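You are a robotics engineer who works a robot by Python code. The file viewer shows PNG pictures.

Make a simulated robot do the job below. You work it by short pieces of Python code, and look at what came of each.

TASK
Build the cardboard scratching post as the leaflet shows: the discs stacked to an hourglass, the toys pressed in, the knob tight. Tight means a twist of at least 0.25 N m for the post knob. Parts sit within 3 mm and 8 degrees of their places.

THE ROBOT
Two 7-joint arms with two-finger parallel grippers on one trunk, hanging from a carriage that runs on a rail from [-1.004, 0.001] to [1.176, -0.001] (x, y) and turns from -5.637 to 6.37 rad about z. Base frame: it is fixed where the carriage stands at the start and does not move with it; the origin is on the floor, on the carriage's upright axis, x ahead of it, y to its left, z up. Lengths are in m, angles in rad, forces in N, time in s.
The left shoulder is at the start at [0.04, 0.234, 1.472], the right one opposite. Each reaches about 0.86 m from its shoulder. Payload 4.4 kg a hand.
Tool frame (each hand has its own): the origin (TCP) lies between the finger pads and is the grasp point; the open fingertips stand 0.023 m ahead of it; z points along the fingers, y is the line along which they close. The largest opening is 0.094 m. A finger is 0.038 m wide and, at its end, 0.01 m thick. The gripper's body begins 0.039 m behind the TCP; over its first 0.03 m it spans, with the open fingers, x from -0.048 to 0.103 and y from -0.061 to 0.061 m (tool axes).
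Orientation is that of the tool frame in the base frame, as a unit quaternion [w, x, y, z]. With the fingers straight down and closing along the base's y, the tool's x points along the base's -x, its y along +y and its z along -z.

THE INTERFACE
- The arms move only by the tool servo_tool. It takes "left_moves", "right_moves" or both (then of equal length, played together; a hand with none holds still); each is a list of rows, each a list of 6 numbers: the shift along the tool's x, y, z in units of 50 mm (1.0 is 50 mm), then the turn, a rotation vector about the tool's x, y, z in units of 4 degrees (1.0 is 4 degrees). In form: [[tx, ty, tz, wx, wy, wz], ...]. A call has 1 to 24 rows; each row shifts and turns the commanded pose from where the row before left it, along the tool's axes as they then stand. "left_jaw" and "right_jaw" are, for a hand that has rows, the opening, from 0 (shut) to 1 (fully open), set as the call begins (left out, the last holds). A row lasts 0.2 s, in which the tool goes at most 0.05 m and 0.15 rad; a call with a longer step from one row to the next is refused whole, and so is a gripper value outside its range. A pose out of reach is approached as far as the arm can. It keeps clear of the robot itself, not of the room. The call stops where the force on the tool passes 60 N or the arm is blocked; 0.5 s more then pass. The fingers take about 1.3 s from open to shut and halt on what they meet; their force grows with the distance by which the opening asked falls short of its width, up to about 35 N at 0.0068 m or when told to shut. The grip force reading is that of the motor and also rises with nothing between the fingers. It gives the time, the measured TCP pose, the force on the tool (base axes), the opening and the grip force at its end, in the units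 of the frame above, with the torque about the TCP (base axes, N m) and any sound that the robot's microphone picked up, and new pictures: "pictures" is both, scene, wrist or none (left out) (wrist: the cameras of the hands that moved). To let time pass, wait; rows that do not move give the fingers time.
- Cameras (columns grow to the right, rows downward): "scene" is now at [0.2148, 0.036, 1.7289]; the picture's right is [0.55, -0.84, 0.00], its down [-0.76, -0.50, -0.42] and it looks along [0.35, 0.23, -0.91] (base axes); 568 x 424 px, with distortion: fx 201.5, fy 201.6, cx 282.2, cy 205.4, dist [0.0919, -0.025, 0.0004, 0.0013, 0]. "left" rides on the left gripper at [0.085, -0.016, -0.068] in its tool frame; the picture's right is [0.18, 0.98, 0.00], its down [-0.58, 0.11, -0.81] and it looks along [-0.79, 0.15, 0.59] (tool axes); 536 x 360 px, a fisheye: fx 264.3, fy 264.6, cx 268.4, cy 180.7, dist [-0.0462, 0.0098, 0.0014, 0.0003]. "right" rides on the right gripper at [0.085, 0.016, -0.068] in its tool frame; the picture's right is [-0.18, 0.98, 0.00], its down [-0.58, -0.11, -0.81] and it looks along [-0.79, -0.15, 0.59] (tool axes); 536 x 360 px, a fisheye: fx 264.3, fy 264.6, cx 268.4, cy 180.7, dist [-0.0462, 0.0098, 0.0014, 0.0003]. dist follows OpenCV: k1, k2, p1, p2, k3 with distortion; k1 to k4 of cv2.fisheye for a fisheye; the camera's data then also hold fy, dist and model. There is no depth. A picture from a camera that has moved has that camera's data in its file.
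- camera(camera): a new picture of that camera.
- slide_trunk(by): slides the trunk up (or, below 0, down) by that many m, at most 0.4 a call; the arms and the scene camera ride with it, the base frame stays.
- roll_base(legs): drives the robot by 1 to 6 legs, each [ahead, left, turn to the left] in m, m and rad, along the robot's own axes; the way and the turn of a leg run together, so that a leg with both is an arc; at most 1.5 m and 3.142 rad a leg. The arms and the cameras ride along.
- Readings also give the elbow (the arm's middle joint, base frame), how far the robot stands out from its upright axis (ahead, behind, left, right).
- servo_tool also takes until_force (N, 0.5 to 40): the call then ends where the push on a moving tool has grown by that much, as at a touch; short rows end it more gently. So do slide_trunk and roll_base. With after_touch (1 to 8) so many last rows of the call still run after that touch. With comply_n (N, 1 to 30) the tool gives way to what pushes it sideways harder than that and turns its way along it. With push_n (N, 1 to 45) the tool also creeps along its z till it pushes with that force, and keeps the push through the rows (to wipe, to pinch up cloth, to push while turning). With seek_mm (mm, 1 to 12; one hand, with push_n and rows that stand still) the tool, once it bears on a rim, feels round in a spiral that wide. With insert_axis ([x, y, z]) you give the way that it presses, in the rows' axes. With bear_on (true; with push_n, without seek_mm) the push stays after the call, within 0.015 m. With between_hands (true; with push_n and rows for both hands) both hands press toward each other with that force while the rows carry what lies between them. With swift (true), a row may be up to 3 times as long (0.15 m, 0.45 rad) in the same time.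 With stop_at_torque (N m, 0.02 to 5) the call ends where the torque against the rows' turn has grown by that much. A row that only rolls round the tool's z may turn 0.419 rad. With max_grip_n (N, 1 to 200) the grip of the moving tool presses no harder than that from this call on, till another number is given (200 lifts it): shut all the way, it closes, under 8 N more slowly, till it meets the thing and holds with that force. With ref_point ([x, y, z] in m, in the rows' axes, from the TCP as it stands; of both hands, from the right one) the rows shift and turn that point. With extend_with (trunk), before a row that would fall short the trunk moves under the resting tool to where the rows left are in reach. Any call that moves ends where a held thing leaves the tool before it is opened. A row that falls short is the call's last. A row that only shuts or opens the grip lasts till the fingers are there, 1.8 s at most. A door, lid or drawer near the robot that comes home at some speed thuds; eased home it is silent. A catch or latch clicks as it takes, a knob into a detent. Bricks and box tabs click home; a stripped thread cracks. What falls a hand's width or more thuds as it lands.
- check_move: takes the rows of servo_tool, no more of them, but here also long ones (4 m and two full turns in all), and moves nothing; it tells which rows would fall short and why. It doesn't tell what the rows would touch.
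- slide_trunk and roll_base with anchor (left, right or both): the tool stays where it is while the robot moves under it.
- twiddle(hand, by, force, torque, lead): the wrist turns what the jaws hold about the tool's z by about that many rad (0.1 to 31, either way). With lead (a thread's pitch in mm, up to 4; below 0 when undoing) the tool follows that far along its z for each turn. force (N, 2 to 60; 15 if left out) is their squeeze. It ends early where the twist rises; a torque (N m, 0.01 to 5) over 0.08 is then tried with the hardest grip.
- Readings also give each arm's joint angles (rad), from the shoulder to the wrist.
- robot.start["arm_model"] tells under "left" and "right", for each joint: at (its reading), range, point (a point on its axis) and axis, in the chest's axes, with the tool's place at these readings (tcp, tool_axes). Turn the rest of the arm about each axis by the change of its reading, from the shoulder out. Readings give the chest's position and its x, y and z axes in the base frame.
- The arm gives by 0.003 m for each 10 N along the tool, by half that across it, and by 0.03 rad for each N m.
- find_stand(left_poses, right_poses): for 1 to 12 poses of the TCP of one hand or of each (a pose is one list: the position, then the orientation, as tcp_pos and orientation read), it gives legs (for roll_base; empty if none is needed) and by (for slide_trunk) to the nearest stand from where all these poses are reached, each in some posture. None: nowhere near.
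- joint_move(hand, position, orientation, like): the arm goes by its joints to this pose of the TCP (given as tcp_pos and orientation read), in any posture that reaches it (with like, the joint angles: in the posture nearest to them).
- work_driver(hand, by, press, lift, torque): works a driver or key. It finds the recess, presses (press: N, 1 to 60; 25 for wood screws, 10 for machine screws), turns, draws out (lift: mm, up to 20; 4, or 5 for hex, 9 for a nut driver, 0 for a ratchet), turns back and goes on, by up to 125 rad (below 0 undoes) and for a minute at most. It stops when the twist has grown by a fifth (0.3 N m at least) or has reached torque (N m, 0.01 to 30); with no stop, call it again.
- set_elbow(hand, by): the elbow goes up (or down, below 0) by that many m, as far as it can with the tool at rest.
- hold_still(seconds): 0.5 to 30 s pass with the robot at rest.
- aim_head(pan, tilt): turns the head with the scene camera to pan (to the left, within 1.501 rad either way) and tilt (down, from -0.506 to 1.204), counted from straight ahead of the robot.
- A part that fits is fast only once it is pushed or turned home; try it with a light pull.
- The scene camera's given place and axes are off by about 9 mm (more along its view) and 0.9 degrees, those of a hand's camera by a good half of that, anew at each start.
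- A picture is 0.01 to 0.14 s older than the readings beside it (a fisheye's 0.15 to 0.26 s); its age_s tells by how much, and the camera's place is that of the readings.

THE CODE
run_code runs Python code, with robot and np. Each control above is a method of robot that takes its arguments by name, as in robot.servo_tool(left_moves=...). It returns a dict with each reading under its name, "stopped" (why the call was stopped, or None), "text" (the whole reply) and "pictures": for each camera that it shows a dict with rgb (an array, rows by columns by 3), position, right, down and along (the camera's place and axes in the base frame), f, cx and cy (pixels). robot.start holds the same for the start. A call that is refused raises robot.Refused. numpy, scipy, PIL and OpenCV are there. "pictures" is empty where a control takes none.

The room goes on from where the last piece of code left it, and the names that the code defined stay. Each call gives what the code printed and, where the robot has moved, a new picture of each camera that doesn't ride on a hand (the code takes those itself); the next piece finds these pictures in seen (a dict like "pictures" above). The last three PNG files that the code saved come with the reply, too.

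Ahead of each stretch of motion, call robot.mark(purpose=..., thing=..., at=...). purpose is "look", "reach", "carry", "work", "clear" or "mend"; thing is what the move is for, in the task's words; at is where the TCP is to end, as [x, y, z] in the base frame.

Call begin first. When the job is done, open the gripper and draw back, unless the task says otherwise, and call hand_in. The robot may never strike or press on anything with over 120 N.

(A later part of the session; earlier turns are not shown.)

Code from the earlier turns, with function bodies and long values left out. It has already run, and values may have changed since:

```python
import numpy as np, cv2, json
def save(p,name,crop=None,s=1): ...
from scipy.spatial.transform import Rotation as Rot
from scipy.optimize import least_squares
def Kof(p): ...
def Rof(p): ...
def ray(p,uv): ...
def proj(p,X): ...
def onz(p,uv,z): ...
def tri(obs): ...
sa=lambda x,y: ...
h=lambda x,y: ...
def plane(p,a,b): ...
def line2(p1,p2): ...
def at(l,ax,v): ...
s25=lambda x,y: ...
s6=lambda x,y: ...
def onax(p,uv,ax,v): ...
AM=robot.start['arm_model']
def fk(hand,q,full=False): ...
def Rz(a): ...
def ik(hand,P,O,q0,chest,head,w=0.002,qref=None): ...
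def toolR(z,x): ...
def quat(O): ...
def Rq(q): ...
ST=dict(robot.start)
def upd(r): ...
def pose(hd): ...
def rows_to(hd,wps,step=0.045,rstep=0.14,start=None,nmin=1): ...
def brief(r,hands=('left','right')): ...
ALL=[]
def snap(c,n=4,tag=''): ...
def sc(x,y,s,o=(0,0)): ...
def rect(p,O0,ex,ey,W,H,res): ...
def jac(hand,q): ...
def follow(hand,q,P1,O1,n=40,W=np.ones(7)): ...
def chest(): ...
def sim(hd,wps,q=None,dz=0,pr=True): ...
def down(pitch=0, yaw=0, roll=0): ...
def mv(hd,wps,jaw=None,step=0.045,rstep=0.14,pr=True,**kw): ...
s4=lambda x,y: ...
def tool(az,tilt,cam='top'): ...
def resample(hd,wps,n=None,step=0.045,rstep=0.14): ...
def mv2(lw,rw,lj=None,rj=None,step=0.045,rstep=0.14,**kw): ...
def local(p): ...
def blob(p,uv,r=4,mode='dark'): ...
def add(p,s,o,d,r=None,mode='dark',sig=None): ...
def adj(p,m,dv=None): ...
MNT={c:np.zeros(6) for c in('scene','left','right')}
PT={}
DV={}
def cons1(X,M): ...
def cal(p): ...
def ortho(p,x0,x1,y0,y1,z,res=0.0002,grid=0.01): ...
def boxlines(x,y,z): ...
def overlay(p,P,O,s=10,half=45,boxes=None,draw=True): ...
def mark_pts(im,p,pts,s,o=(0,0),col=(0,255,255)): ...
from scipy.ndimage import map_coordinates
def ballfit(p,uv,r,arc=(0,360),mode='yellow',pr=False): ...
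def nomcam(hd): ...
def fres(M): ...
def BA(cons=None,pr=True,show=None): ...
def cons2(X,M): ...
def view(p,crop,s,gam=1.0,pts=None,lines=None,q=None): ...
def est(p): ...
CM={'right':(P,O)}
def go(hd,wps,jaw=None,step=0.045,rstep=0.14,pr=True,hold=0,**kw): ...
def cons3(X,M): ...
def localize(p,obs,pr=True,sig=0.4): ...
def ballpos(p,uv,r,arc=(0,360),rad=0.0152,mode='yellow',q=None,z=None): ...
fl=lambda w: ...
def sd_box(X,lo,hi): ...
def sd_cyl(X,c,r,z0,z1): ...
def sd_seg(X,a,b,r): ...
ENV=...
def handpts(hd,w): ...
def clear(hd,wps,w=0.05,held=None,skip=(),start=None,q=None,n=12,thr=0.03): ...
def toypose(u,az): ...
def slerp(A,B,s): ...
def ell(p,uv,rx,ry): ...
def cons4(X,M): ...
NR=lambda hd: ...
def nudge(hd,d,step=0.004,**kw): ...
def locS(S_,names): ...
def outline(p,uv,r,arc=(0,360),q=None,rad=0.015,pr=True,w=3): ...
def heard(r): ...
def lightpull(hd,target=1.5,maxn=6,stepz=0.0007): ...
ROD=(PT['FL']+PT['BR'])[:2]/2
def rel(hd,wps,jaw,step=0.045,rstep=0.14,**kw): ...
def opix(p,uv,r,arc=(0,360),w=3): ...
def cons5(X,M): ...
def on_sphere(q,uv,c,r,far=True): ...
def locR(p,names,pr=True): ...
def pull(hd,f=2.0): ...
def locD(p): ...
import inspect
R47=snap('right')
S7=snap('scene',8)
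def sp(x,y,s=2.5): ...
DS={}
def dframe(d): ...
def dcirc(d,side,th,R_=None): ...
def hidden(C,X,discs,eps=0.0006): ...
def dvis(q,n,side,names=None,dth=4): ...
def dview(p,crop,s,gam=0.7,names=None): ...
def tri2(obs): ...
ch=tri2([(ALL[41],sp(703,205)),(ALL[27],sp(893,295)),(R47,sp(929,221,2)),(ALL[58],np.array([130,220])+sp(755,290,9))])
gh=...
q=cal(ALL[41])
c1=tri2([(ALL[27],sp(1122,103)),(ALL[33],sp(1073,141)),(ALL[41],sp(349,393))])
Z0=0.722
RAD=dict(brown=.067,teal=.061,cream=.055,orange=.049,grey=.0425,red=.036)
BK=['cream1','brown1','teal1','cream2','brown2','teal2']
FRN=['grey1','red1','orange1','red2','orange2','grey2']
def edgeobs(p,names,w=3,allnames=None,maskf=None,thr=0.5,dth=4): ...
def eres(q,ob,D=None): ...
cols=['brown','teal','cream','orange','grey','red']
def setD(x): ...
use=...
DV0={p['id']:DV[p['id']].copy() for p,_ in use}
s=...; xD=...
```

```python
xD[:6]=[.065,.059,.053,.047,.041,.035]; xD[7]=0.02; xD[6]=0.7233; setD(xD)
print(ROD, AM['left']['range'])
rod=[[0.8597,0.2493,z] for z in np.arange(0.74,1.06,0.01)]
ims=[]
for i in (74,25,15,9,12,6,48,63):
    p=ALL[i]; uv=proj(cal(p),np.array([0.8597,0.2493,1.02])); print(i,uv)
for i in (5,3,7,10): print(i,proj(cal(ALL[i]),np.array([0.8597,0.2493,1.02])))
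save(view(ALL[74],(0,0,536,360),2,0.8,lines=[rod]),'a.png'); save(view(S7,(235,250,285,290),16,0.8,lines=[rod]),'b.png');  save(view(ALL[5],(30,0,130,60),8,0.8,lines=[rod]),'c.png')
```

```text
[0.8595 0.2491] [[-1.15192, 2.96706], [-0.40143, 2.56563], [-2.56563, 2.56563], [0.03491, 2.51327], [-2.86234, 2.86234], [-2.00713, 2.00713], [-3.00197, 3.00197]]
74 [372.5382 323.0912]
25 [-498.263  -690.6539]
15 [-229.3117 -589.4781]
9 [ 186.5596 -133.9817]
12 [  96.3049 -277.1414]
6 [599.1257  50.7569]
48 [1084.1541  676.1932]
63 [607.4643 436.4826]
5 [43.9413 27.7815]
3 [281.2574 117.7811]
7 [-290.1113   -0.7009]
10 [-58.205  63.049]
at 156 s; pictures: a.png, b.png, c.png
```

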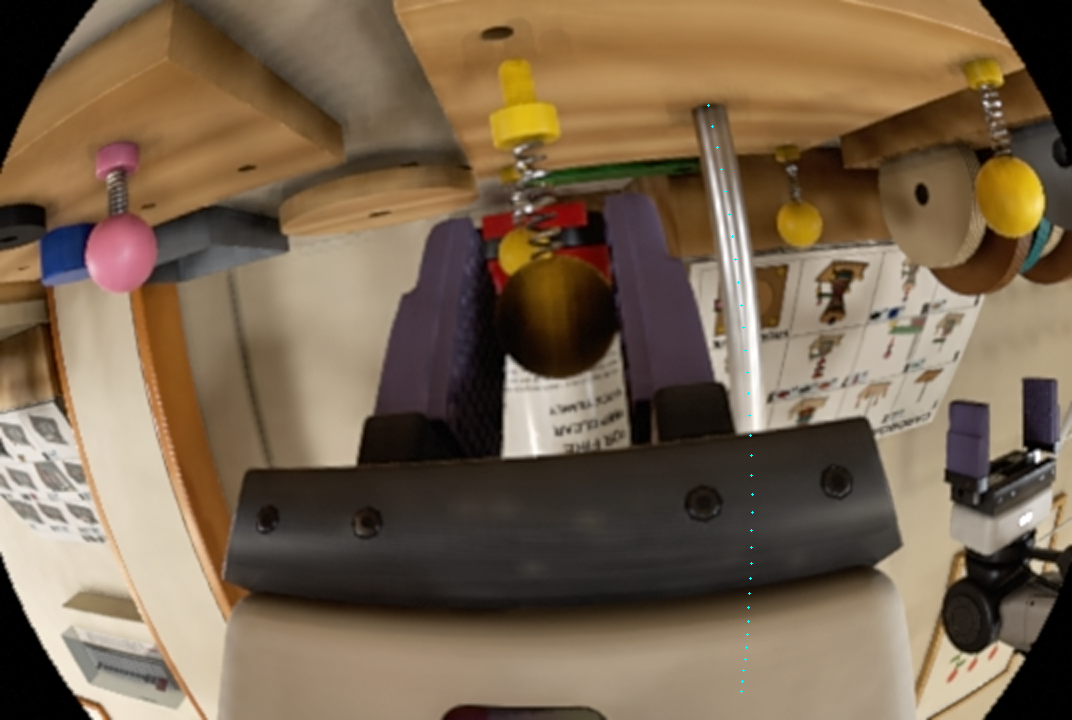

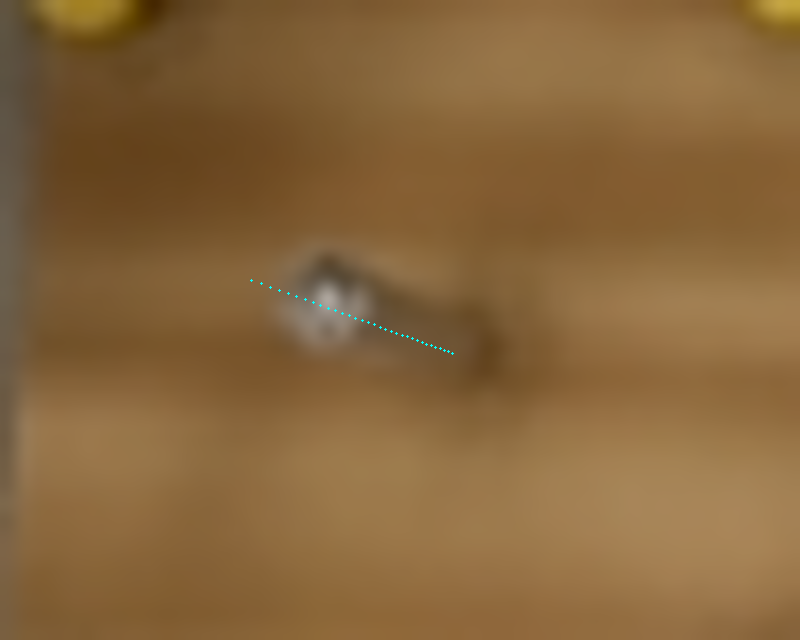

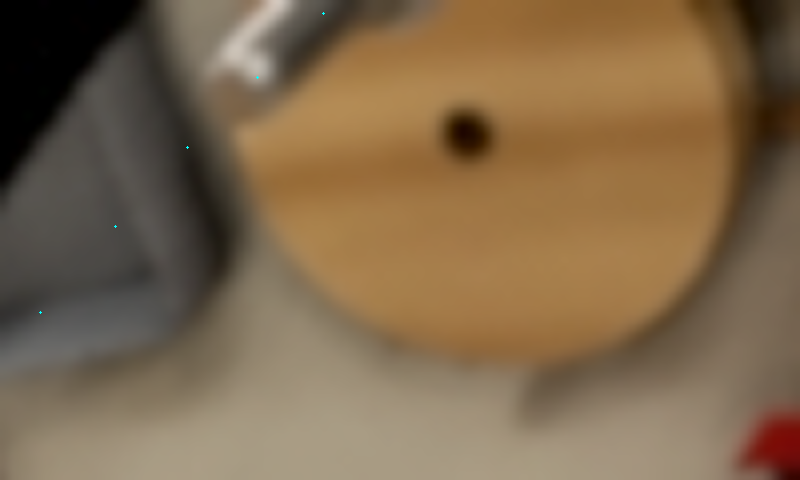

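```python
ROD=np.array([0.8597,0.2493])
def flat(az,up=-1):
    a=np.radians(az); z=np.array([np.cos(a),np.sin(a),0]); y=np.array([0,0,up*1.]); return np.c_[np.cross(y,z),y,z]
ENV['toyFR']=lambda X:np.minimum(np.linalg.norm(X-[0.948,0.1608,0.7934],axis=1)-0.015,sd_cyl(X,[0.948,0.1608],0.007,0.74,0.79))
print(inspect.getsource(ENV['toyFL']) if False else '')
ENV.pop('discsB',None); ENV.pop('discsF',None)
LEFT=set(DS)
def sd_disc(X,d):
    o=X-d[:3]; dd=np.c_[np.hypot(o[:,1],o[:,2])-d[3],np.abs(o[:,0])-d[4]/2]; return np.linalg.norm(np.maximum(dd,0),axis=1)+np.minimum(dd.max(1),0)
SK=set()
ENV['discs']=lambda X:np.min([sd_disc(X,DS[n]) for n in LEFT-SK]+[np.ones(len(X))],0)
ENV['rack']=lambda X:sd_box(X,[0.42,0.131,0.7],[0.676,0.40,0.7445])
CM['left']=pose('left')
q0=np.array(ST['left_joint angles']); c,hh=chest(); Pf,Of,pts,_=fk('left',q0,True); print(np.round((pts-Pf)@Of,3))
for up in(-1,1):
  for pitch in (0,20,35):
    print('up',up,'pitch',pitch)
    d=DS['brown1']; Og=down(pitch); G=d[:3]-Og[:,2]*(d[3]-0.002); Of=flat(84,up); T=np.r_[ROD,0]-Of[:,2]*(d[3]-0.002)
    SK={'brown1'}
    clear('left',[(G,Og),(G+[0,0,0.14],Og),(T+[0,0,1.03],Of),(T+[0,0,0.803],Of)],w=0.02,thr=0.02)
```

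```text
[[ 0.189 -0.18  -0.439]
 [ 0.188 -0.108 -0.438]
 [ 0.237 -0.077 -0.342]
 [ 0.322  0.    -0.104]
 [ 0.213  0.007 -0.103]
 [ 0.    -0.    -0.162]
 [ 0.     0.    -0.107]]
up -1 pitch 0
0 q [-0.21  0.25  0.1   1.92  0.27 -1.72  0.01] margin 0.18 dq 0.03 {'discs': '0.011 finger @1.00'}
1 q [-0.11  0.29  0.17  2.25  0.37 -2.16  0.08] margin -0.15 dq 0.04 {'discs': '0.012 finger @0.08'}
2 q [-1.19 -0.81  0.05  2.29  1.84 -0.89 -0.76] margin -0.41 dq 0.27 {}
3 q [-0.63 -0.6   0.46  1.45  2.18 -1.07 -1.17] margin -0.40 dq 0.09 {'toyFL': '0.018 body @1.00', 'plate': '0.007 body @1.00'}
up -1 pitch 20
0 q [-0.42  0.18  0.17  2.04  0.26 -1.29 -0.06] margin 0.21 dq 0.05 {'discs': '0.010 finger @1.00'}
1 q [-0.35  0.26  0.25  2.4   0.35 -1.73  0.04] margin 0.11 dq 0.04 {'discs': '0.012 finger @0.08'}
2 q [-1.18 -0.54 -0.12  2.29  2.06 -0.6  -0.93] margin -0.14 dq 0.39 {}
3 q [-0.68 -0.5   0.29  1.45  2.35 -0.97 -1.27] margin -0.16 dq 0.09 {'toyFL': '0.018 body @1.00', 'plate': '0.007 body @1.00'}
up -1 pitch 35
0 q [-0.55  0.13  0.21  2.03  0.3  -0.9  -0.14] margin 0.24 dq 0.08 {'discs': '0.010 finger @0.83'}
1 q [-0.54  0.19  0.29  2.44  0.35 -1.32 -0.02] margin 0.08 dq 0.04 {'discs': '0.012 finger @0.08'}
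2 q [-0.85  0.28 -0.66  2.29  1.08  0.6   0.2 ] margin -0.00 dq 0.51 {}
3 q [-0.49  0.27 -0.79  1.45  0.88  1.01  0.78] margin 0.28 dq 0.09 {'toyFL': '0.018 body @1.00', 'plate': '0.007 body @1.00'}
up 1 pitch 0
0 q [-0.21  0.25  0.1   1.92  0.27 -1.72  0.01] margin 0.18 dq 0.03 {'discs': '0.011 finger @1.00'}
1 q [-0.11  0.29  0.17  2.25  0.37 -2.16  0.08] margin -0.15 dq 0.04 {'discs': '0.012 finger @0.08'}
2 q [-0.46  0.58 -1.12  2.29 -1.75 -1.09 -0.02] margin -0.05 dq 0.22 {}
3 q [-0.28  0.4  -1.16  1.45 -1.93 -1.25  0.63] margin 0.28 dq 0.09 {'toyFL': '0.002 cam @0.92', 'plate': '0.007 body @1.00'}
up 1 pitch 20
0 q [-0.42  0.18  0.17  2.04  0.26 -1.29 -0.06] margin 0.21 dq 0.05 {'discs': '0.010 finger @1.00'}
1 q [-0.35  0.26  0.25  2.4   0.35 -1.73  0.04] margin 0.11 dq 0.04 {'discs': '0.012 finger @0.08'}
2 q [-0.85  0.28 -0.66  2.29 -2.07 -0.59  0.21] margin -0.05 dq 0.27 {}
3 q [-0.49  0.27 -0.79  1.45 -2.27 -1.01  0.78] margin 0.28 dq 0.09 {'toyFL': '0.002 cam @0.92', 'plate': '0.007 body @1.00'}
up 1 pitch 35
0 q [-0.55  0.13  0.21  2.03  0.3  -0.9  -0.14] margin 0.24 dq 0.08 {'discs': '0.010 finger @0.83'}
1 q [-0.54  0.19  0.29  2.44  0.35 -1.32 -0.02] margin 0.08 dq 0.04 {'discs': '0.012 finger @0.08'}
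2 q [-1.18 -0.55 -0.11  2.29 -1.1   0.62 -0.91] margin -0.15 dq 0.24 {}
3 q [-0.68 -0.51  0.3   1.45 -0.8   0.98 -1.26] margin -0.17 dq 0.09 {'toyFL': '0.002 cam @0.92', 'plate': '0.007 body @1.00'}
at 156 s; pictures: none, as the robot has not moved
```

```python
lo,hi=np.array(AM['left']['range']).T
def path_q(hd,q,wps,dx=0,dz=0,n=14):
    c,hh=chest(); c=c+[dx,0,dz]; Q=[np.array(q,float)]
    for w in wps:
        Q+=list(follow(hd,Q[-1],Rz(-hh)@(np.array(w[0])-c),Rz(-hh)@w[1],n))
    return np.array(Q)
def stats(Q): return 'marg %.2f minJ2 %.2f maxJ4 %.2f min|J6| %.2f travel %.1f'%(np.min(np.minimum(Q-lo,hi-Q)),Q[:,1].min(),Q[:,3].max(),np.abs(Q[:,5]).min(),np.abs(np.diff(Q,axis=0)).sum())
for dx in (0,):
 for dz in (0.0,0.06,0.12):
  for up,az in((1,96),(1,70),(-1,84),(-1,45),(-1,0)):
   for pitch in (10,):
    d=DS['brown1']; Og=down(pitch); G=d[:3]-Og[:,2]*(d[3]-0.002); Of=flat(az,up); T=np.r_[ROD,0]-Of[:,2]*(d[3]-0.002)
    q1=path_q('left',q0,[(G,Og)],dx,dz)[-1]
    Q=path_q('left',q1,[(G+[0,0,0.09],Og),(T+[0,0,1.02],Of),(T+[0,0,0.803],Of)],dx,dz)
    print(dx,dz,up,az,pitch,stats(Q),np.round(Q[28],2),np.round(Q[-1],2))
```

```text
0 0.0 1 96 10 marg 0.05 minJ2 0.22 maxJ4 2.46 min|J6| 1.08 travel 8.0 [-0.61  0.34 -0.96  2.2  -1.89 -1.08 -0.  ] [-0.39  0.23 -0.97  1.39 -2.   -1.28  0.6 ]
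0 0.0 1 70 10 marg 0.04 minJ2 0.22 maxJ4 2.48 min|J6| 0.27 travel 10.7 [-0.83  0.43 -0.58  2.31 -2.12 -0.41  0.41] [-0.45  0.41 -0.84  1.49 -2.37 -0.89  0.92]
0 0.0 -1 84 10 marg -0.22 minJ2 -0.62 maxJ4 2.48 min|J6| 0.58 travel 10.4 [-1.16 -0.62 -0.05  2.26  2.   -0.7  -0.88] [-0.67 -0.53  0.34  1.45  2.29 -1.   -1.24]
0 0.0 -1 45 10 marg -0.14 minJ2 -0.54 maxJ4 2.40 min|J6| 1.42 travel 6.5 [-0.75 -0.54  0.43  2.32  1.53 -1.44 -0.14] [-0.5  -0.37  0.54  1.51  1.65 -1.43 -0.68]
0 0.0 -1 0 10 marg -0.08 minJ2 -0.26 maxJ4 2.26 min|J6| 1.52 travel 5.7 [-0.29 -0.26  0.47  2.11  1.57 -2.09  0.19] [-0.19 -0.12  0.43  1.31  1.33 -1.94 -0.53]
0 0.06 1 96 10 marg 0.23 minJ2 0.09 maxJ4 2.29 min|J6| 0.91 travel 8.6 [-0.69  0.24 -0.79  2.01 -2.05 -0.97  0.26] [-0.36  0.09 -0.84  1.06 -2.17 -1.29  0.84]
0 0.06 1 70 10 marg 0.01 minJ2 -0.39 maxJ4 2.29 min|J6| 0.16 travel 10.9 [-0.98 -0.38  0.05  2.11 -1.17  0.75 -0.73] [-0.53 -0.32  0.33  1.18 -0.9   1.11 -1.2 ]
0 0.06 -1 84 10 marg -0.18 minJ2 -0.59 maxJ4 2.29 min|J6| 0.50 travel 10.4 [-1.04 -0.59  0.05  2.07  2.13 -0.74 -1.  ] [-0.51 -0.45  0.4   1.13  2.39 -1.11 -1.37]
0 0.06 -1 45 10 marg -0.01 minJ2 -0.41 maxJ4 2.22 min|J6| 1.30 travel 6.6 [-0.75 -0.41  0.36  2.12  1.61 -1.31 -0.29] [-0.41 -0.25  0.47  1.2   1.76 -1.38 -0.87]
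0 0.06 -1 0 10 marg 0.05 minJ2 -0.15 maxJ4 2.11 min|J6| 1.35 travel 5.7 [-0.34 -0.15  0.37  1.93  1.55 -1.95 -0.01] [-0.1  -0.01  0.32  0.95  1.38 -1.81 -0.74]
0 0.12 1 96 10 marg 0.31 minJ2 -0.10 maxJ4 2.10 min|J6| 0.72 travel 10.1 [-0.69  0.14 -0.67  1.8  -2.23 -0.93  0.5 ] [-0.2  -0.1  -0.73  0.5  -2.32 -1.44  1.13]
0 0.12 1 70 10 marg -0.04 minJ2 -0.44 maxJ4 2.10 min|J6| 0.11 travel 11.1 [-0.87 -0.43  0.18  1.9  -1.13  0.88 -0.83] [-0.32 -0.26  0.44  0.73 -0.88  1.28 -1.37]
0 0.12 -1 84 10 marg -0.16 minJ2 -0.56 maxJ4 2.09 min|J6| 0.44 travel 11.1 [-0.91 -0.56  0.15  1.85  2.22 -0.82 -1.1 ] [-0.29 -0.33  0.47  0.65  2.48 -1.3  -1.54]
0 0.12 -1 45 10 marg 0.09 minJ2 -0.31 maxJ4 2.04 min|J6| 1.17 travel 7.2 [-0.71 -0.31  0.32  1.91  1.71 -1.24 -0.45] [-0.25 -0.14  0.44  0.75  1.87 -1.41 -1.12]
0 0.12 -1 0 10 marg 0.10 minJ2 -0.06 maxJ4 1.94 min|J6| 1.17 travel 7.1 [-0.33 -0.06  0.29  1.72  1.55 -1.85 -0.2 ] [ 0.23  0.1   0.2   0.14  1.4  -1.7  -1.2 ]
at 156 s; pictures: none, as the robot has not moved
```

```python
TIP=np.r_[ROD,1.003]
P0r,O0r=CM['right']
for az,tilt in((150,72),(140,72),(150,65),(160,70)):
    Oo=tool(az,tilt,'under'); n=NR('right'); a=np.radians(az+5)
    C=TIP+np.array([-0.205*np.cos(a),-0.205*np.sin(a),-0.04]); Po=C-Oo@n['position']
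    cam=dict(n); cam['position']=C
    for k in('right','down','along'): cam[k]=Oo@n[k]
    print(az,tilt,Po,'tip px',proj(cam,TIP),proj(cam,np.r_[ROD,0.87]))
    wps=[(P0r-O0r[:,2]*0.045+[0,0,0.01],O0r),(Po,Oo)]
    clear('right',wps,w=0.06,skip=('toyFR',))
    lo,hi=np.array(AM['right']['range']).T
    print(stats(path_q('right',ST['right_joint angles'],wps,0,0.04)))
lo,hi=np.array(AM['left']['range']).T
```

```text
150 72 [0.9719 0.2193 1.0231] tip px [314.4975  63.1241] [285.2147 -90.3755]
0 q [-0.02  0.4  -1.69  1.91 -0.88 -1.47  1.59] margin 0.53 dq 0.01 {}
1 q [ 0.61  0.78 -1.85  2.41 -0.75 -0.75  1.28] margin 0.10 dq 0.09 {}
marg 0.22 minJ2 0.37 maxJ4 2.30 min|J6| 0.69 travel 3.0
140 72 [0.965  0.2002 1.0231] tip px [314.4975  63.1241] [285.2147 -90.3755]
0 q [-0.02  0.4  -1.69  1.91 -0.88 -1.47  1.59] margin 0.53 dq 0.01 {}
1 q [ 0.47  0.71 -1.84  2.43 -0.85 -0.98  1.26] margin 0.08 dq 0.06 {}
marg 0.20 minJ2 0.37 maxJ4 2.31 min|J6| 0.92 travel 2.6
150 65 [0.9662 0.2226 1.0114] tip px [319.0693  94.6726] [291.1943 -60.8162]
0 q [-0.02  0.4  -1.69  1.91 -0.88 -1.47  1.59] margin 0.53 dq 0.01 {}
1 q [ 0.63  0.74 -1.84  2.42 -0.53 -0.82  1.14] margin 0.10 dq 0.08 {}
marg 0.21 minJ2 0.37 maxJ4 2.30 min|J6| 0.75 travel 3.2
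160 70 [0.9735 0.2399 1.0199] tip px [315.834   72.0979] [286.9516 -81.932 ]
0 q [-0.02  0.4  -1.69  1.91 -0.88 -1.47  1.59] margin 0.53 dq 0.01 {}
1 q [ 0.76  0.81 -1.88  2.37 -0.57 -0.53  1.23] margin 0.14 dq 0.11 {}
marg 0.26 minJ2 0.37 maxJ4 2.25 min|J6| 0.47 travel 3.5
at 156 s; pictures: none, as the robot has not moved
```

```python
Oo=tool(153,74,'under'); n=NR('right'); a=np.radians(160)
C=TIP+np.array([-0.232*np.cos(a),-0.232*np.sin(a),-0.034]); Po=C-Oo@n['position']
cam=dict(n); cam['position']=C
for k in('right','down','along'): cam[k]=Oo@n[k]
print(Po,proj(cam,TIP))
P0r,O0r=CM['right']
wps=[(P0r-O0r[:,2]*0.04+[0,0,0.012],O0r,0.022),(Po-[0,0,0.04],Oo)]
clear('right',wps,w=0.042,skip=('toyFR',))
print(robot.check_move(right_moves=rows_to('right',wps,start=CM['right']))['text'][:300])
robot.mark(purpose='clear',thing='yellow spring toy',at=list(map(float,Po)))
r=rel('right',wps,0.042)
r=upd(robot.slide_trunk(by=0.04,anchor='left')); brief(r); print(chest())
R48=snap('right',8); L8=snap('left',8)
save(view(R48,(0,0,536,360),2.5,0.8,lines=[rod]),'a.png'); save(dview(L8,(160,0,480,150),4),'b.png')
```

```text
[1.0032 0.2216 1.0323] [320.7866  41.3713]
0 q [-0.01  0.4  -1.68  1.9  -0.87 -1.47  1.59] margin 0.54 dq 0.01 {'plate': '0.029 finger @0.08'}
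1 q [ 0.58  0.89 -1.85  2.32 -1.01 -0.55  1.52] margin 0.20 dq 0.11 {}
every row is in reach
t 159.8 stopped None
right [1.0025, 0.2271, 0.9942] [-0.139, 0.778, -0.187, -0.584] F [-0.4, 0.1, 1.3] M [-0.03, -0.02, 0.0] w 0.0417 0.0 q [0.585, 0.883, -1.831, 2.316, -0.976, -0.539, 1.499] elb [1.4541, 0.1697, 1.1329]
[]
t 161.1 stopped None
left [0.6032, 0.2904, 0.9486] [0.047, -0.705, 0.705, 0.051] F [0.0, 0.2, -0.4] M [0.01, 0.03, 0.01] w 0.0942 0.1 q [-0.356, 0.257, 0.192, 2.19, 0.312, -1.721, 0.01] elb [0.6103, -0.0534, 1.0445]
right [1.0026, 0.2258, 1.0325] [-0.138, 0.778, -0.187, -0.584] F [0.1, 0.0, 0.0] M [-0.02, 0.01, -0.04] w 0.0417 0.0 q [0.586, 0.885, -1.833, 2.323, -0.969, -0.543, 1.492] elb [1.4561, 0.1682, 1.1704]
(array([0.9475, 0.0001, 1.3927]), np.float64(1.5571958053027264))
at 161 s; pictures: scene, a.png, b.png
```

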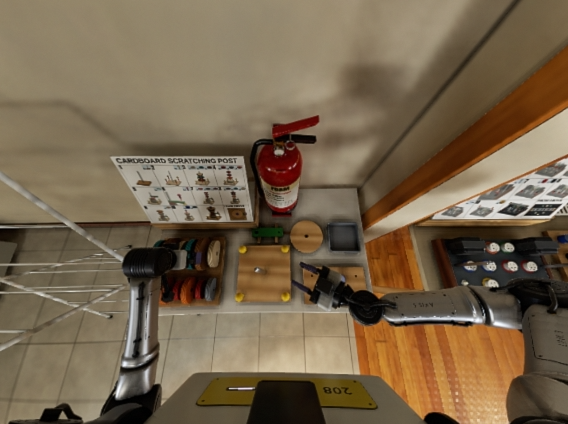

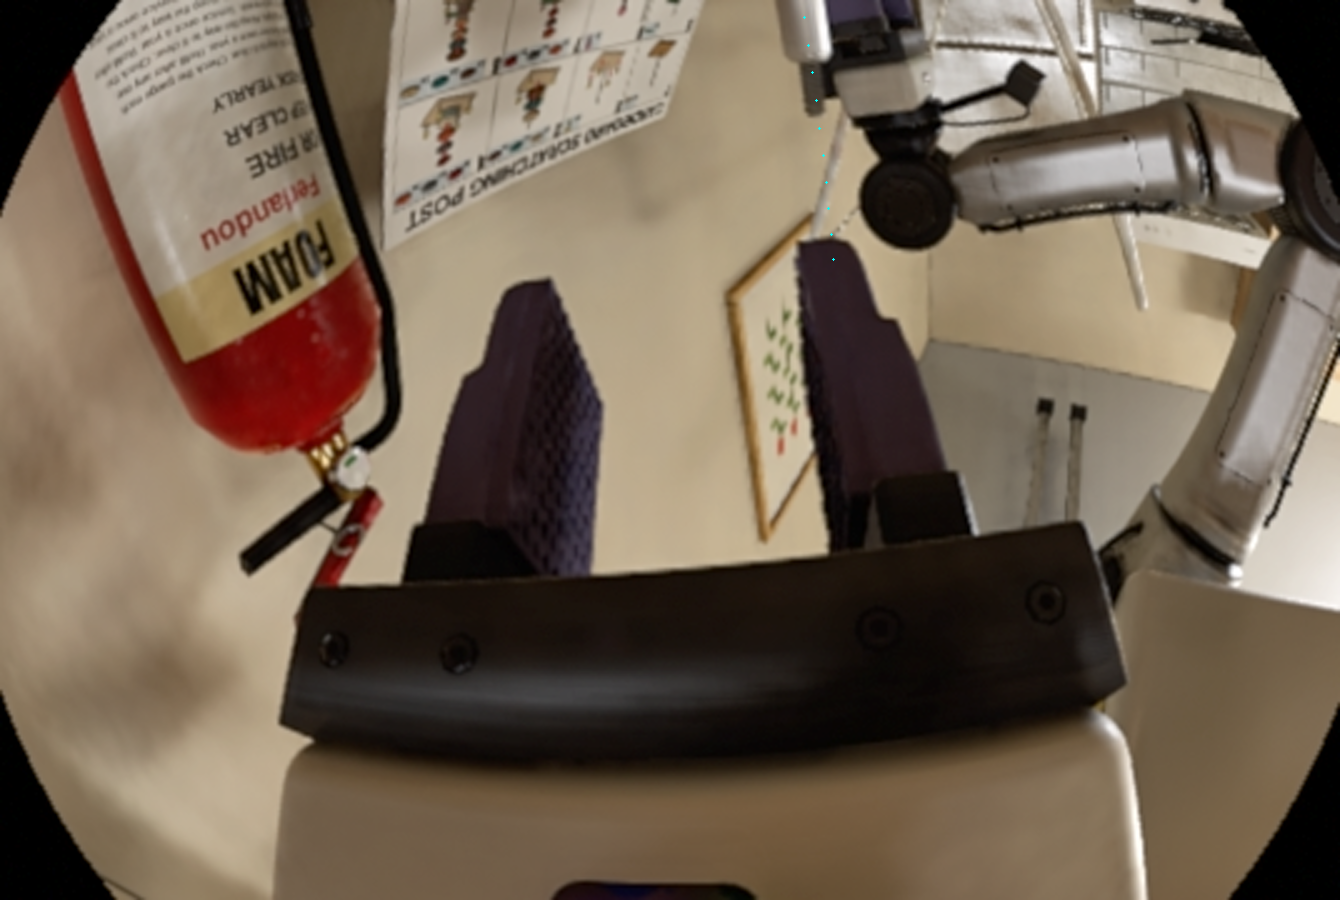

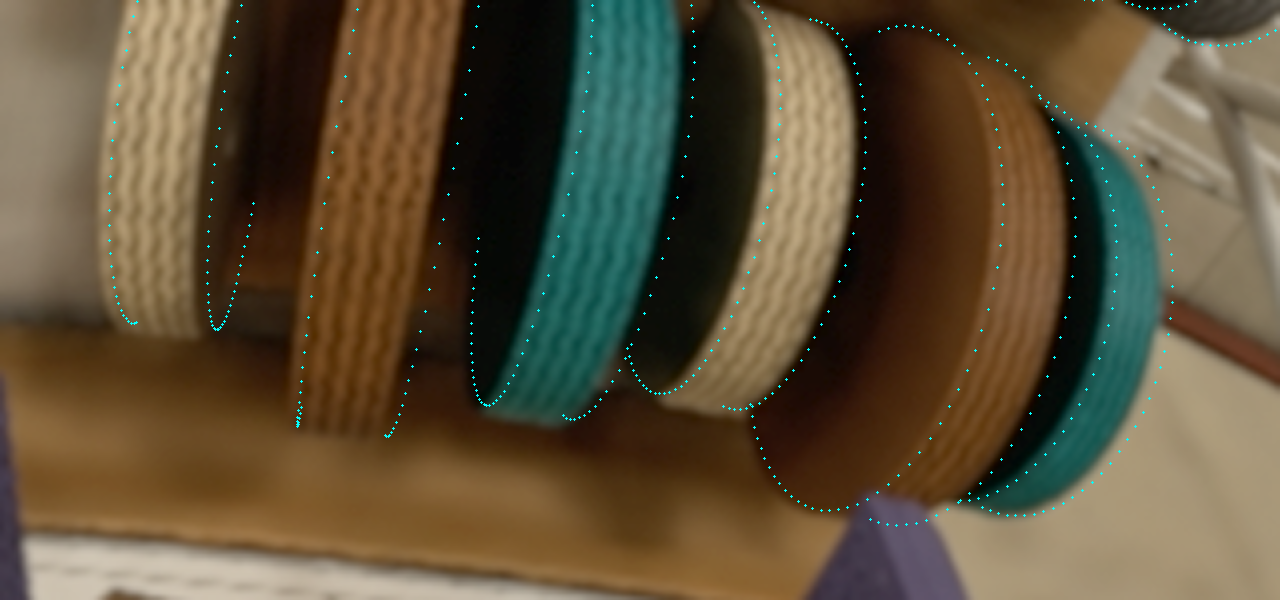

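```python
CM['right']=pose('right')
save(view(R48,(300,0,360,60),16,0.8,lines=[rod]),'a.png')
def gripmask(hd,w,extra=None):
    """image mask of the own gripper for opening w"""
    n=NR(hd); m=np.zeros((360,536),np.uint8); G=lambda a,b,c:np.array(np.meshgrid(a,b,c)).reshape(3,-1).T; ls=np.linspace
    for s_ in(-1,1):
        X=G(ls(-.0195,.0195,5),s_*np.array([w/2-.0005,w/2+.014]),ls(-.04,.024,8)); cv2.fillConvexPoly(m,cv2.convexHull(proj(n,X).round().astype(np.int32)),1)
    m[205:]=1
    return cv2.dilate(m,np.ones((7,7),np.uint8))
def locE(p,w,names=None,ws=(5,3,1.5),pr=True,pts=None):
    names=names or sorted(LEFT); m=gripmask(p['cam'],w); DV.setdefault(p['id'],np.zeros(6))
    for ww in ws:
        ob=edgeobs(p,names,ww,names,lambda u:m[int(u[1]),int(u[0])]>0,dth=3)
        def f(d):
            q=adj(p,MNT[p['cam']],d); o=[eres(q,ob)/1.0,d/np.array([.001]*3+[.003]*3)]
            if pts: o.append(((proj(q,np.array([PT[k] for k in pts]))-np.array(list(pts.values())))/0.2).ravel())
            return np.concatenate(o)
        s=least_squares(f,DV[p['id']],loss='soft_l1',f_scale=0.7,x_scale=0.001); DV[p['id']]=s.x
    if pr: print('locE dv',np.round(s.x*1000,1),len(ob),'med %.2f'%np.median(np.abs(s.fun[:len(ob)])))
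    return est(p)
P,O=locE(L8,0.094); print(P,pose('left')[0],np.degrees(Rot.from_matrix(O@down(8).T).as_rotvec()))
save(dview(L8,(0,0,536,240),2.5),'b.png')
print([ (k,np.round(proj(cal(L8),PT[k]),1)) for k in('G1','G2','TBL')], blob(L8,proj(cal(L8),PT['G1']),7), blob(L8,proj(cal(L8),PT['G2']),4))
```

```text
locE dv [-1.7  0.1  0.4 -7.3  4.6 -1.5] 576 med 0.44
[0.6025 0.2898 0.947 ] [0.6032 0.2904 0.9486] [-0.4045  0.4932 -0.0568]
[('G1', array([98.7, 76.3])), ('G2', array([49.5, 80.1])), ('TBL', array([95.6, 51.1]))] [99.6035 76.8147] [50.2262 79.6864]
at 161 s; pictures: a.png, b.png
```

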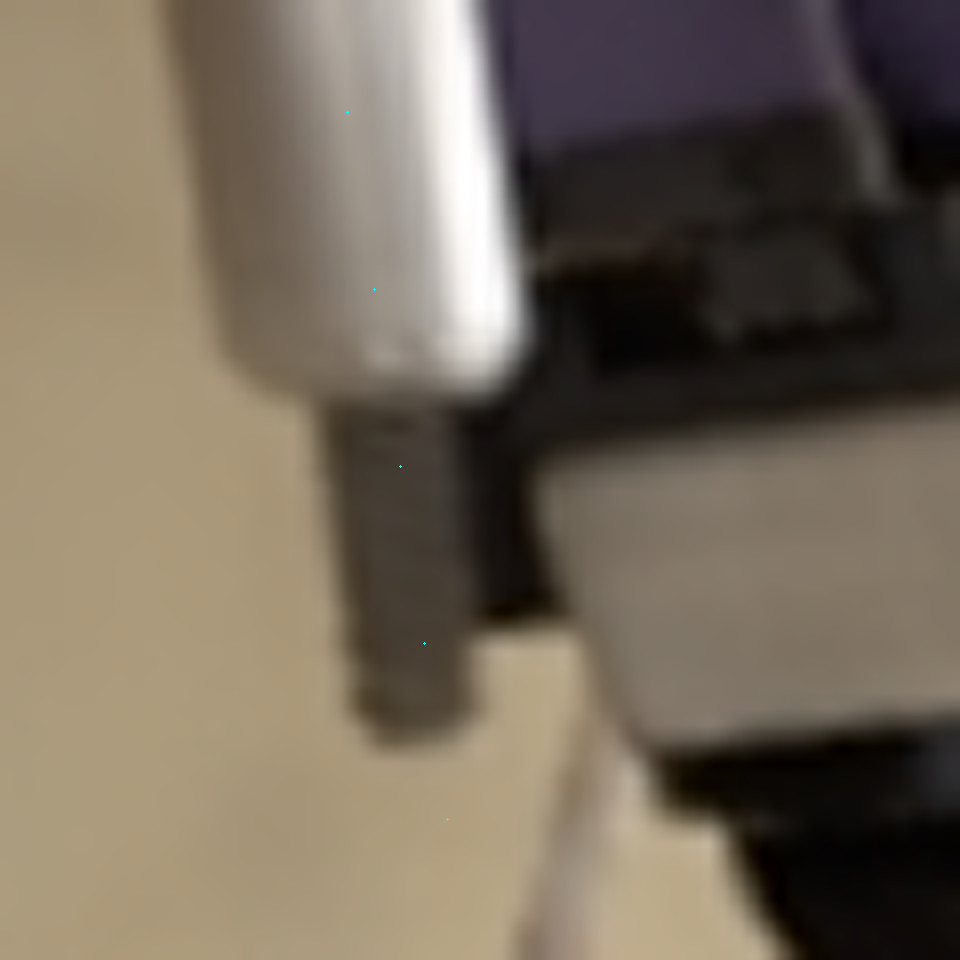

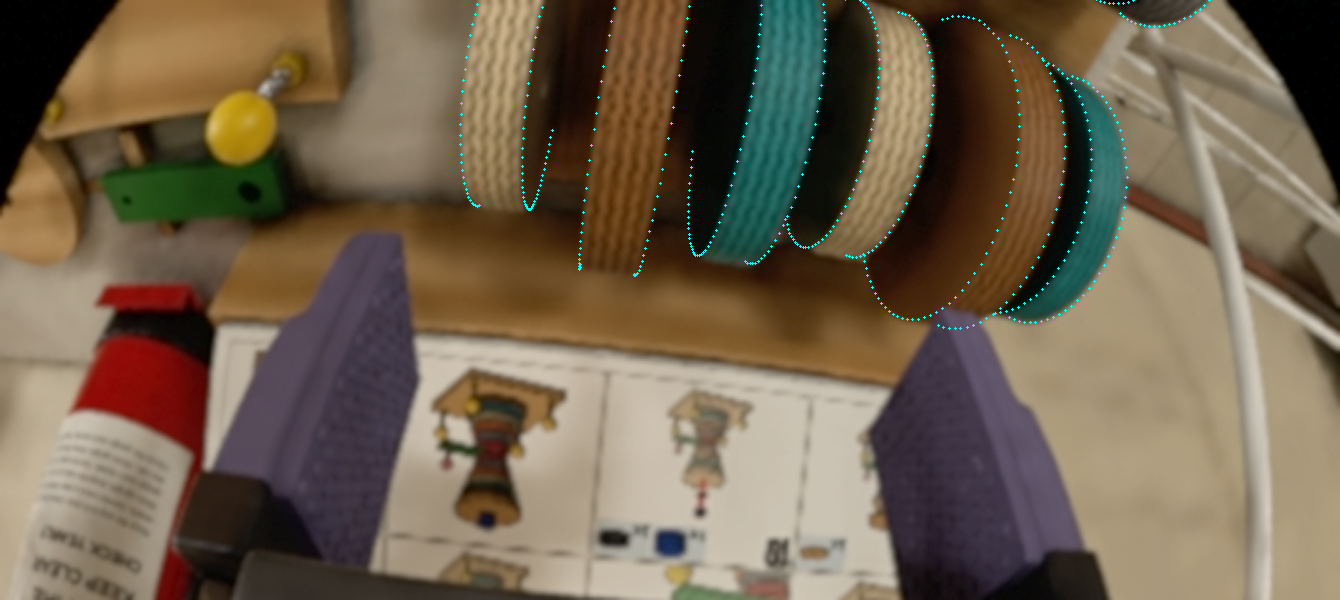

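```python
CM['left']=(P,O)
DEP=dict(brown=.027,teal=.026,cream=.025,orange=.025,grey=.024,red=.021)
def grasp(n,pitch=10):
    d=DS[n]; Og=down(pitch); off=d[3]-DEP[n[:-1]]+0.023
    return d[:3]-Og[:,2]*off,Og,off
G,Og,off=grasp('brown1'); pre=G-Og[:,2]*0.037
robot.mark(purpose='reach',thing='brown disc',at=list(map(float,G)))
r=go('left',[(pre,Og)],jaw=0.031,step=0.014)
def fingers(hd,w):
    out=[]
    for s_ in(-1,1):
        out+=[[.019,s_*w/2,z] for z in np.arange(-.03,.0231,.003)]+[[x,s_*w/2,.023] for x in np.arange(-.019,.019,.003)]
    return np.array(out)
L9=snap('left',8); P,O=locE(L9,0.031); print(P-pre,np.degrees(Rot.from_matrix(O@Og.T).as_rotvec()))
im=dview(L9,(100,0,500,240),3); w=ST['left_gripper_width']
for u in (proj(NR('left'),fingers('left',w))-[100,0]+.5)*3-.5: cv2.circle(im,tuple(u.round().astype(int)),1,(255,255,0),-1)
save(im,'a.png')
```

```text
t 162.5 stopped None
left [0.6129, 0.3084, 0.8866] [0.065, -0.704, 0.704, 0.062] F [0.1, 0.1, -1.0] M [-0.01, 0.04, -0.01] w 0.0317 0.0 q [-0.337, 0.222, 0.136, 2.004, 0.26, -1.504, -0.016] elb [0.6243, -0.0457, 1.0411]
  est [0.612  0.3074 0.8848]
locE dv [ 5.5  3.2 -0.6 -8.1 30.3 24.3] 287 med 0.57
[0.0037 0.0021 0.0017] [-0.1838  1.5426  1.442 ]
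at 162 s; pictures: scene, a.png
```

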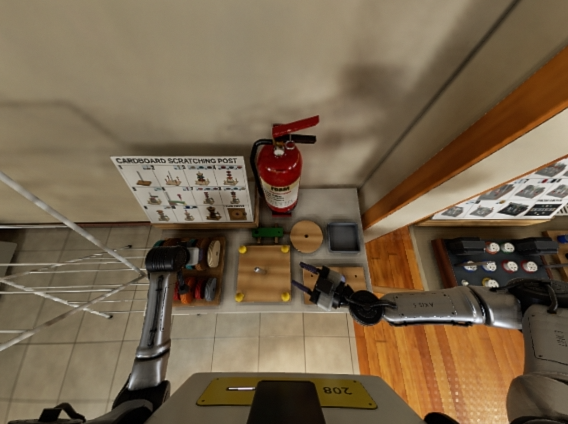

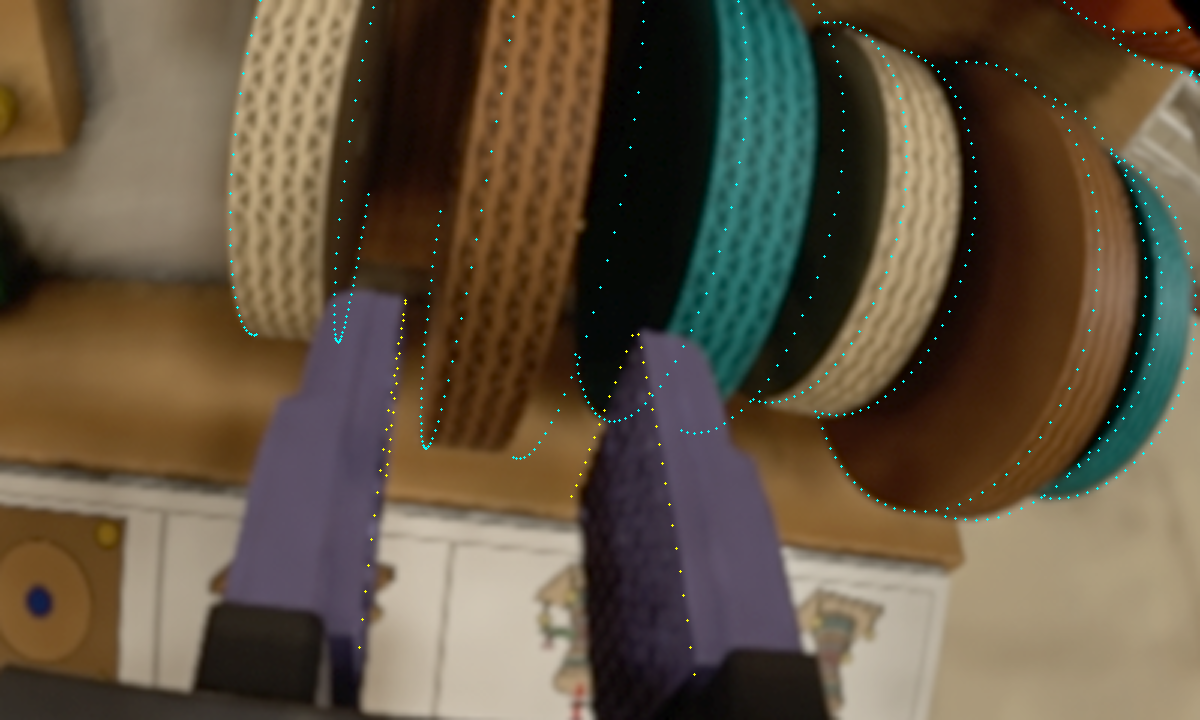

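```python
def seedDV(p,P,O):
    """set the per-view offset so that est(p) gives the pose P,O"""
    n=NR(p['cam']); q=adj(p,MNT[p['cam']]); Rw=O@Rof(n)
    DV[p['id']]=np.r_[P+O@n['position']-q['position'],Rot.from_matrix(Rw@Rof(q).T).as_rotvec()]
def stepedge(im,u,nn,w,half=2.5,tw=3):
    t=np.array([nn[1],-nn[0]]); k=int(half/0.25); s=np.arange(-w-half,w+half+.01,0.25); tt=np.linspace(-tw,tw,5)
    X=u[0]+s[:,None]*nn[0]+tt*t[0]; Y=u[1]+s[:,None]*nn[1]+tt*t[1]
    v=np.array([map_coordinates(im[...,c],[Y,X],order=1,mode='nearest').mean(1) for c in range(3)])
    ker=np.sin(np.pi*np.arange(-k,k+1)/(k+1)); ker/=np.abs(ker).sum()/2
    d=np.linalg.norm([np.correlate(x,ker,'valid') for x in v],axis=0); j=np.argmax(d)
    if j==0 or j==len(d)-1: return None,0
    dj=0.5*(d[j-1]-d[j+1])/(d[j-1]-2*d[j]+d[j+1]-1e-12)
    return u+(s[j+k]+0.25*dj)*nn,d[j]
def edgeobs(p,names,w=3,allnames=None,maskf=None,thr=0.7,dth=4,half=3.5):
    q=cal(p); im=np.clip(p['rgb'].astype(float),1,None)**0.8/3.5; out=[]; H,W_=im.shape[:2]
    for n in names:
        for sd in(-1,1):
            th,X=dvis(q,n,sd,allnames,dth)
            if len(th)<2: continue
            uv=proj(q,X); t=proj(q,dcirc(DS[n],sd,th+0.01))-uv; sp_=np.linalg.norm(t,axis=1); t/=sp_[:,None]; nn=np.c_[-t[:,1],t[:,0]]
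            t2=proj(q,dcirc(DS[n],sd,th+0.1))-proj(q,dcirc(DS[n],sd,th+0.09)); t2/=np.linalg.norm(t2,axis=1)[:,None]
            for i in range(len(th)):
                u=uv[i]
                if u[0]<4 or u[1]<4 or u[0]>W_-5 or u[1]>H-5 or (p['cam']!='scene' and np.hypot(u[0]-268,u[1]-181)>275) or (maskf and maskf(u)) or t2[i]@t[i]<0.95: continue
                e,g=stepedge(im,u,nn[i],w,half)
                if g>thr: out.append((n,sd,th[i],e,nn[i]))
    return out
seedDV(L9,*CM['left']); save(dview(L9,(100,0,500,240),3),'a.png')
P,O=locE(L9,0.031,ws=(6,3,2)); print(P-pre,np.degrees(Rot.from_matrix(O@Og.T).as_rotvec()))
save(dview(L9,(100,0,500,240),3),'b.png')
```

```text
locE dv [-2.5 -3.1  2.9  0.5  4.5 -3.4] 506 med 0.46
[-0.0006 -0.0035  0.0056] [ 0.3029  0.0553 -0.1441]
at 162 s; pictures: a.png, b.png
```

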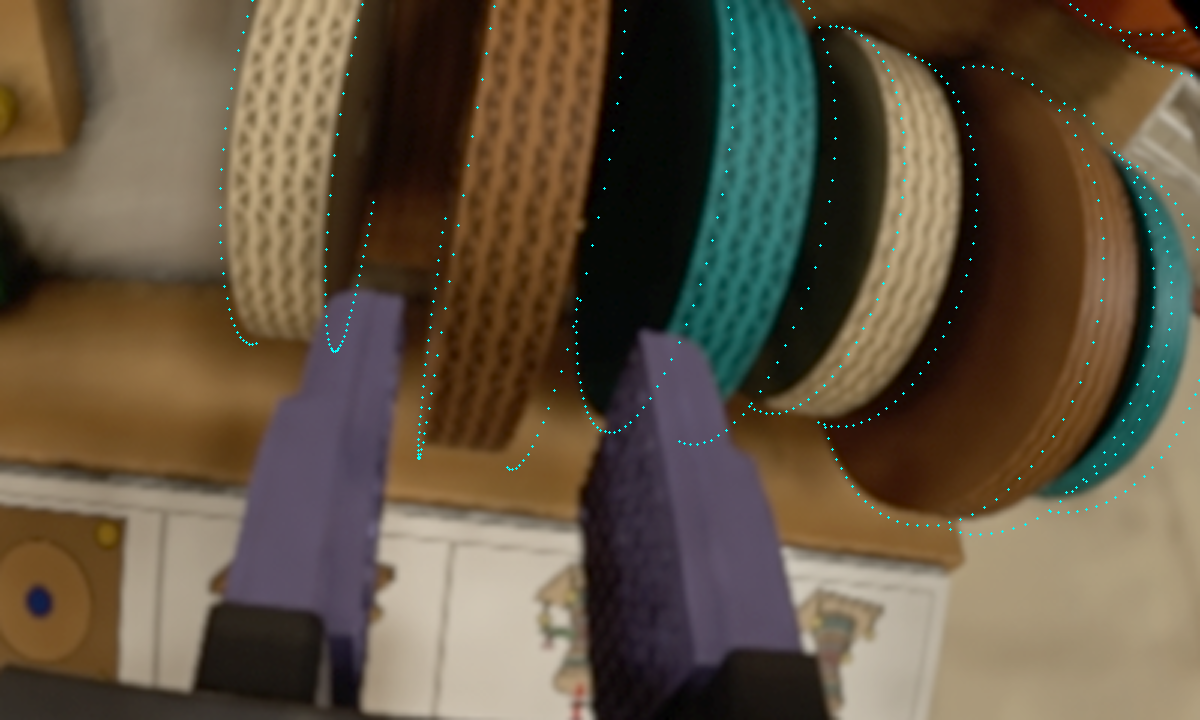

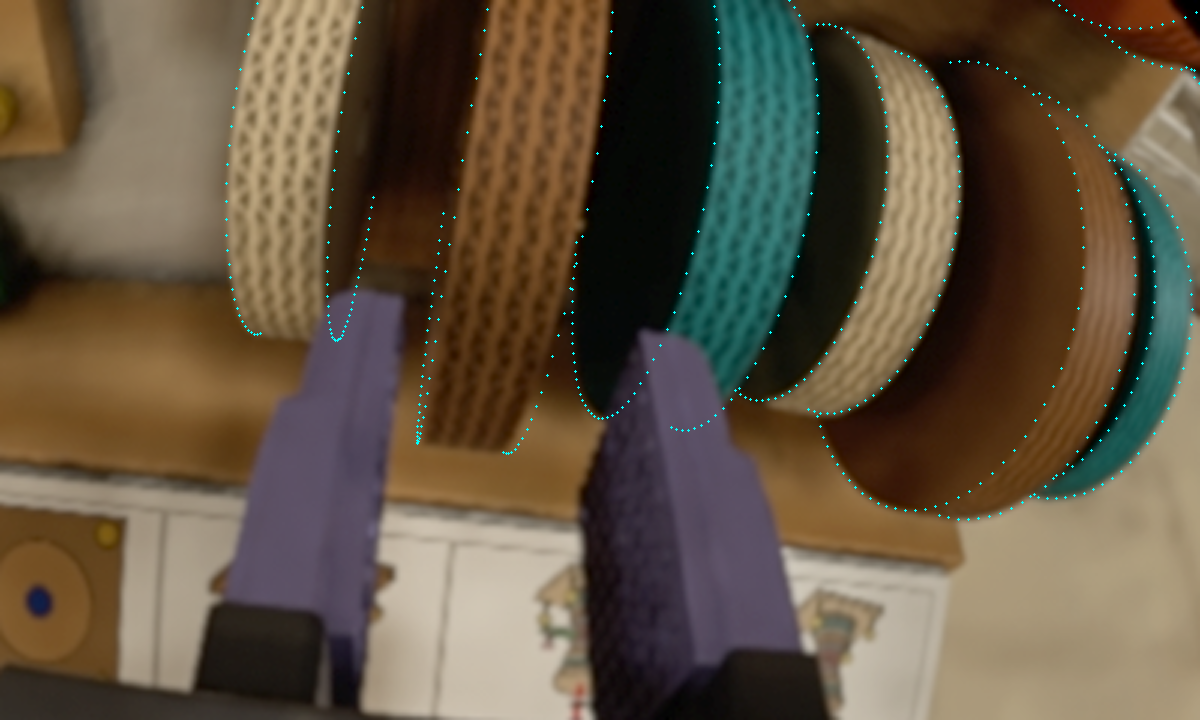

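```python
m8=gripmask('left',0.094); m9=gripmask('left',0.031)
mk=lambda m:(lambda u:m[int(u[1]),int(u[0])]>0)
seedDV(L9,*CM['left']); locE(L9,0.031,ws=(6,3,2))
use2=[(ALL[27],None),(ALL[41],lambda u:u[1]>95 and u[0]>200),(ALL[10],mk(m8)),(ALL[58],use[-1][1]),(L8,mk(m8)),(L9,mk(m9))]
base={p['id']:DV0.get(p['id'],np.zeros(6)) for p,_ in use2}; base[L8['id']]=DV0[45].copy(); base[L9['id']]=DV0[45].copy()
for it,w in enumerate((3,2,2)):
    EO=[edgeobs(p,list(DS),w,maskf=m,half=(1.5 if p['cam']=='scene' else 2.5)) for p,m in use2]
    def f(x):
        setD(x[:14]); o=[]
        for k,(p,_) in enumerate(use2):
            dv=x[14+6*k:20+6*k]; o+=[eres(adj(p,MNT[p['cam']],base[p['id']]+dv),EO[k])/0.8,dv/np.array([.0003]*3+[.0015]*3)]
        return np.concatenate(o)
    x0=np.r_[xD,np.concatenate([DV[p['id']]-base[p['id']] for p,_ in use2])]
    s=least_squares(f,x0,loss='soft_l1',f_scale=0.6,x_scale=0.001); xD=s.x[:14]; setD(xD)
    for k,(p,_) in enumerate(use2): DV[p['id']]=base[p['id']]+s.x[14+6*k:20+6*k]
    print(np.round(xD*1000,1),[len(e) for e in EO],np.median(np.abs(s.fun)))
print(np.round(s.x[14:].reshape(-1,6)*1000,1)); print(est(L9)[0]-pre, est(L9)[0]-pose('left')[0])
save(dview(L9,(100,0,500,240),3),'b.png')
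```

```text
locE dv [-2.5 -3.1  2.9  0.5  4.5 -3.4] 506 med 0.46
[ 64.7  58.6  52.9  46.7  40.8  34.6 723.7  19.2 655.7 655.3  42.  324.2 189.1   0.2] [404, 424, 285, 603, 423, 393] 0.34202634094316053
[ 64.6  58.5  52.8  46.6  40.7  34.5 723.9  19.1 655.8 655.4  42.  324.3 189.3   0.1] [408, 414, 292, 581, 420, 394] 0.31598177416315526
[ 64.6  58.4  52.7  46.6  40.7  34.5 723.9  19.1 655.8 655.4  42.  324.4 189.3   0.1] [409, 415, 291, 585, 420, 393] 0.3161322447902252
[[ 0.4  0.7 -0.1  2.1 -1.1 -2.5]
 [-0.1 -0.1 -0.1  0.2 -0.2 11.3]
 [ 0.3  0.1 -0.   1.1 -2.9  0.1]
 [ 0.  -0.   0.  -1.7 -0.7 -0.7]
 [-0.1  0.  -0.  -4.3  0.4 -1.7]
 [-0.7 -2.   3.   0.2  0.  -1.9]]
[ 0.001  -0.0024  0.0052] [ 0.     -0.0034  0.0034]
at 162 s; pictures: b.png
```

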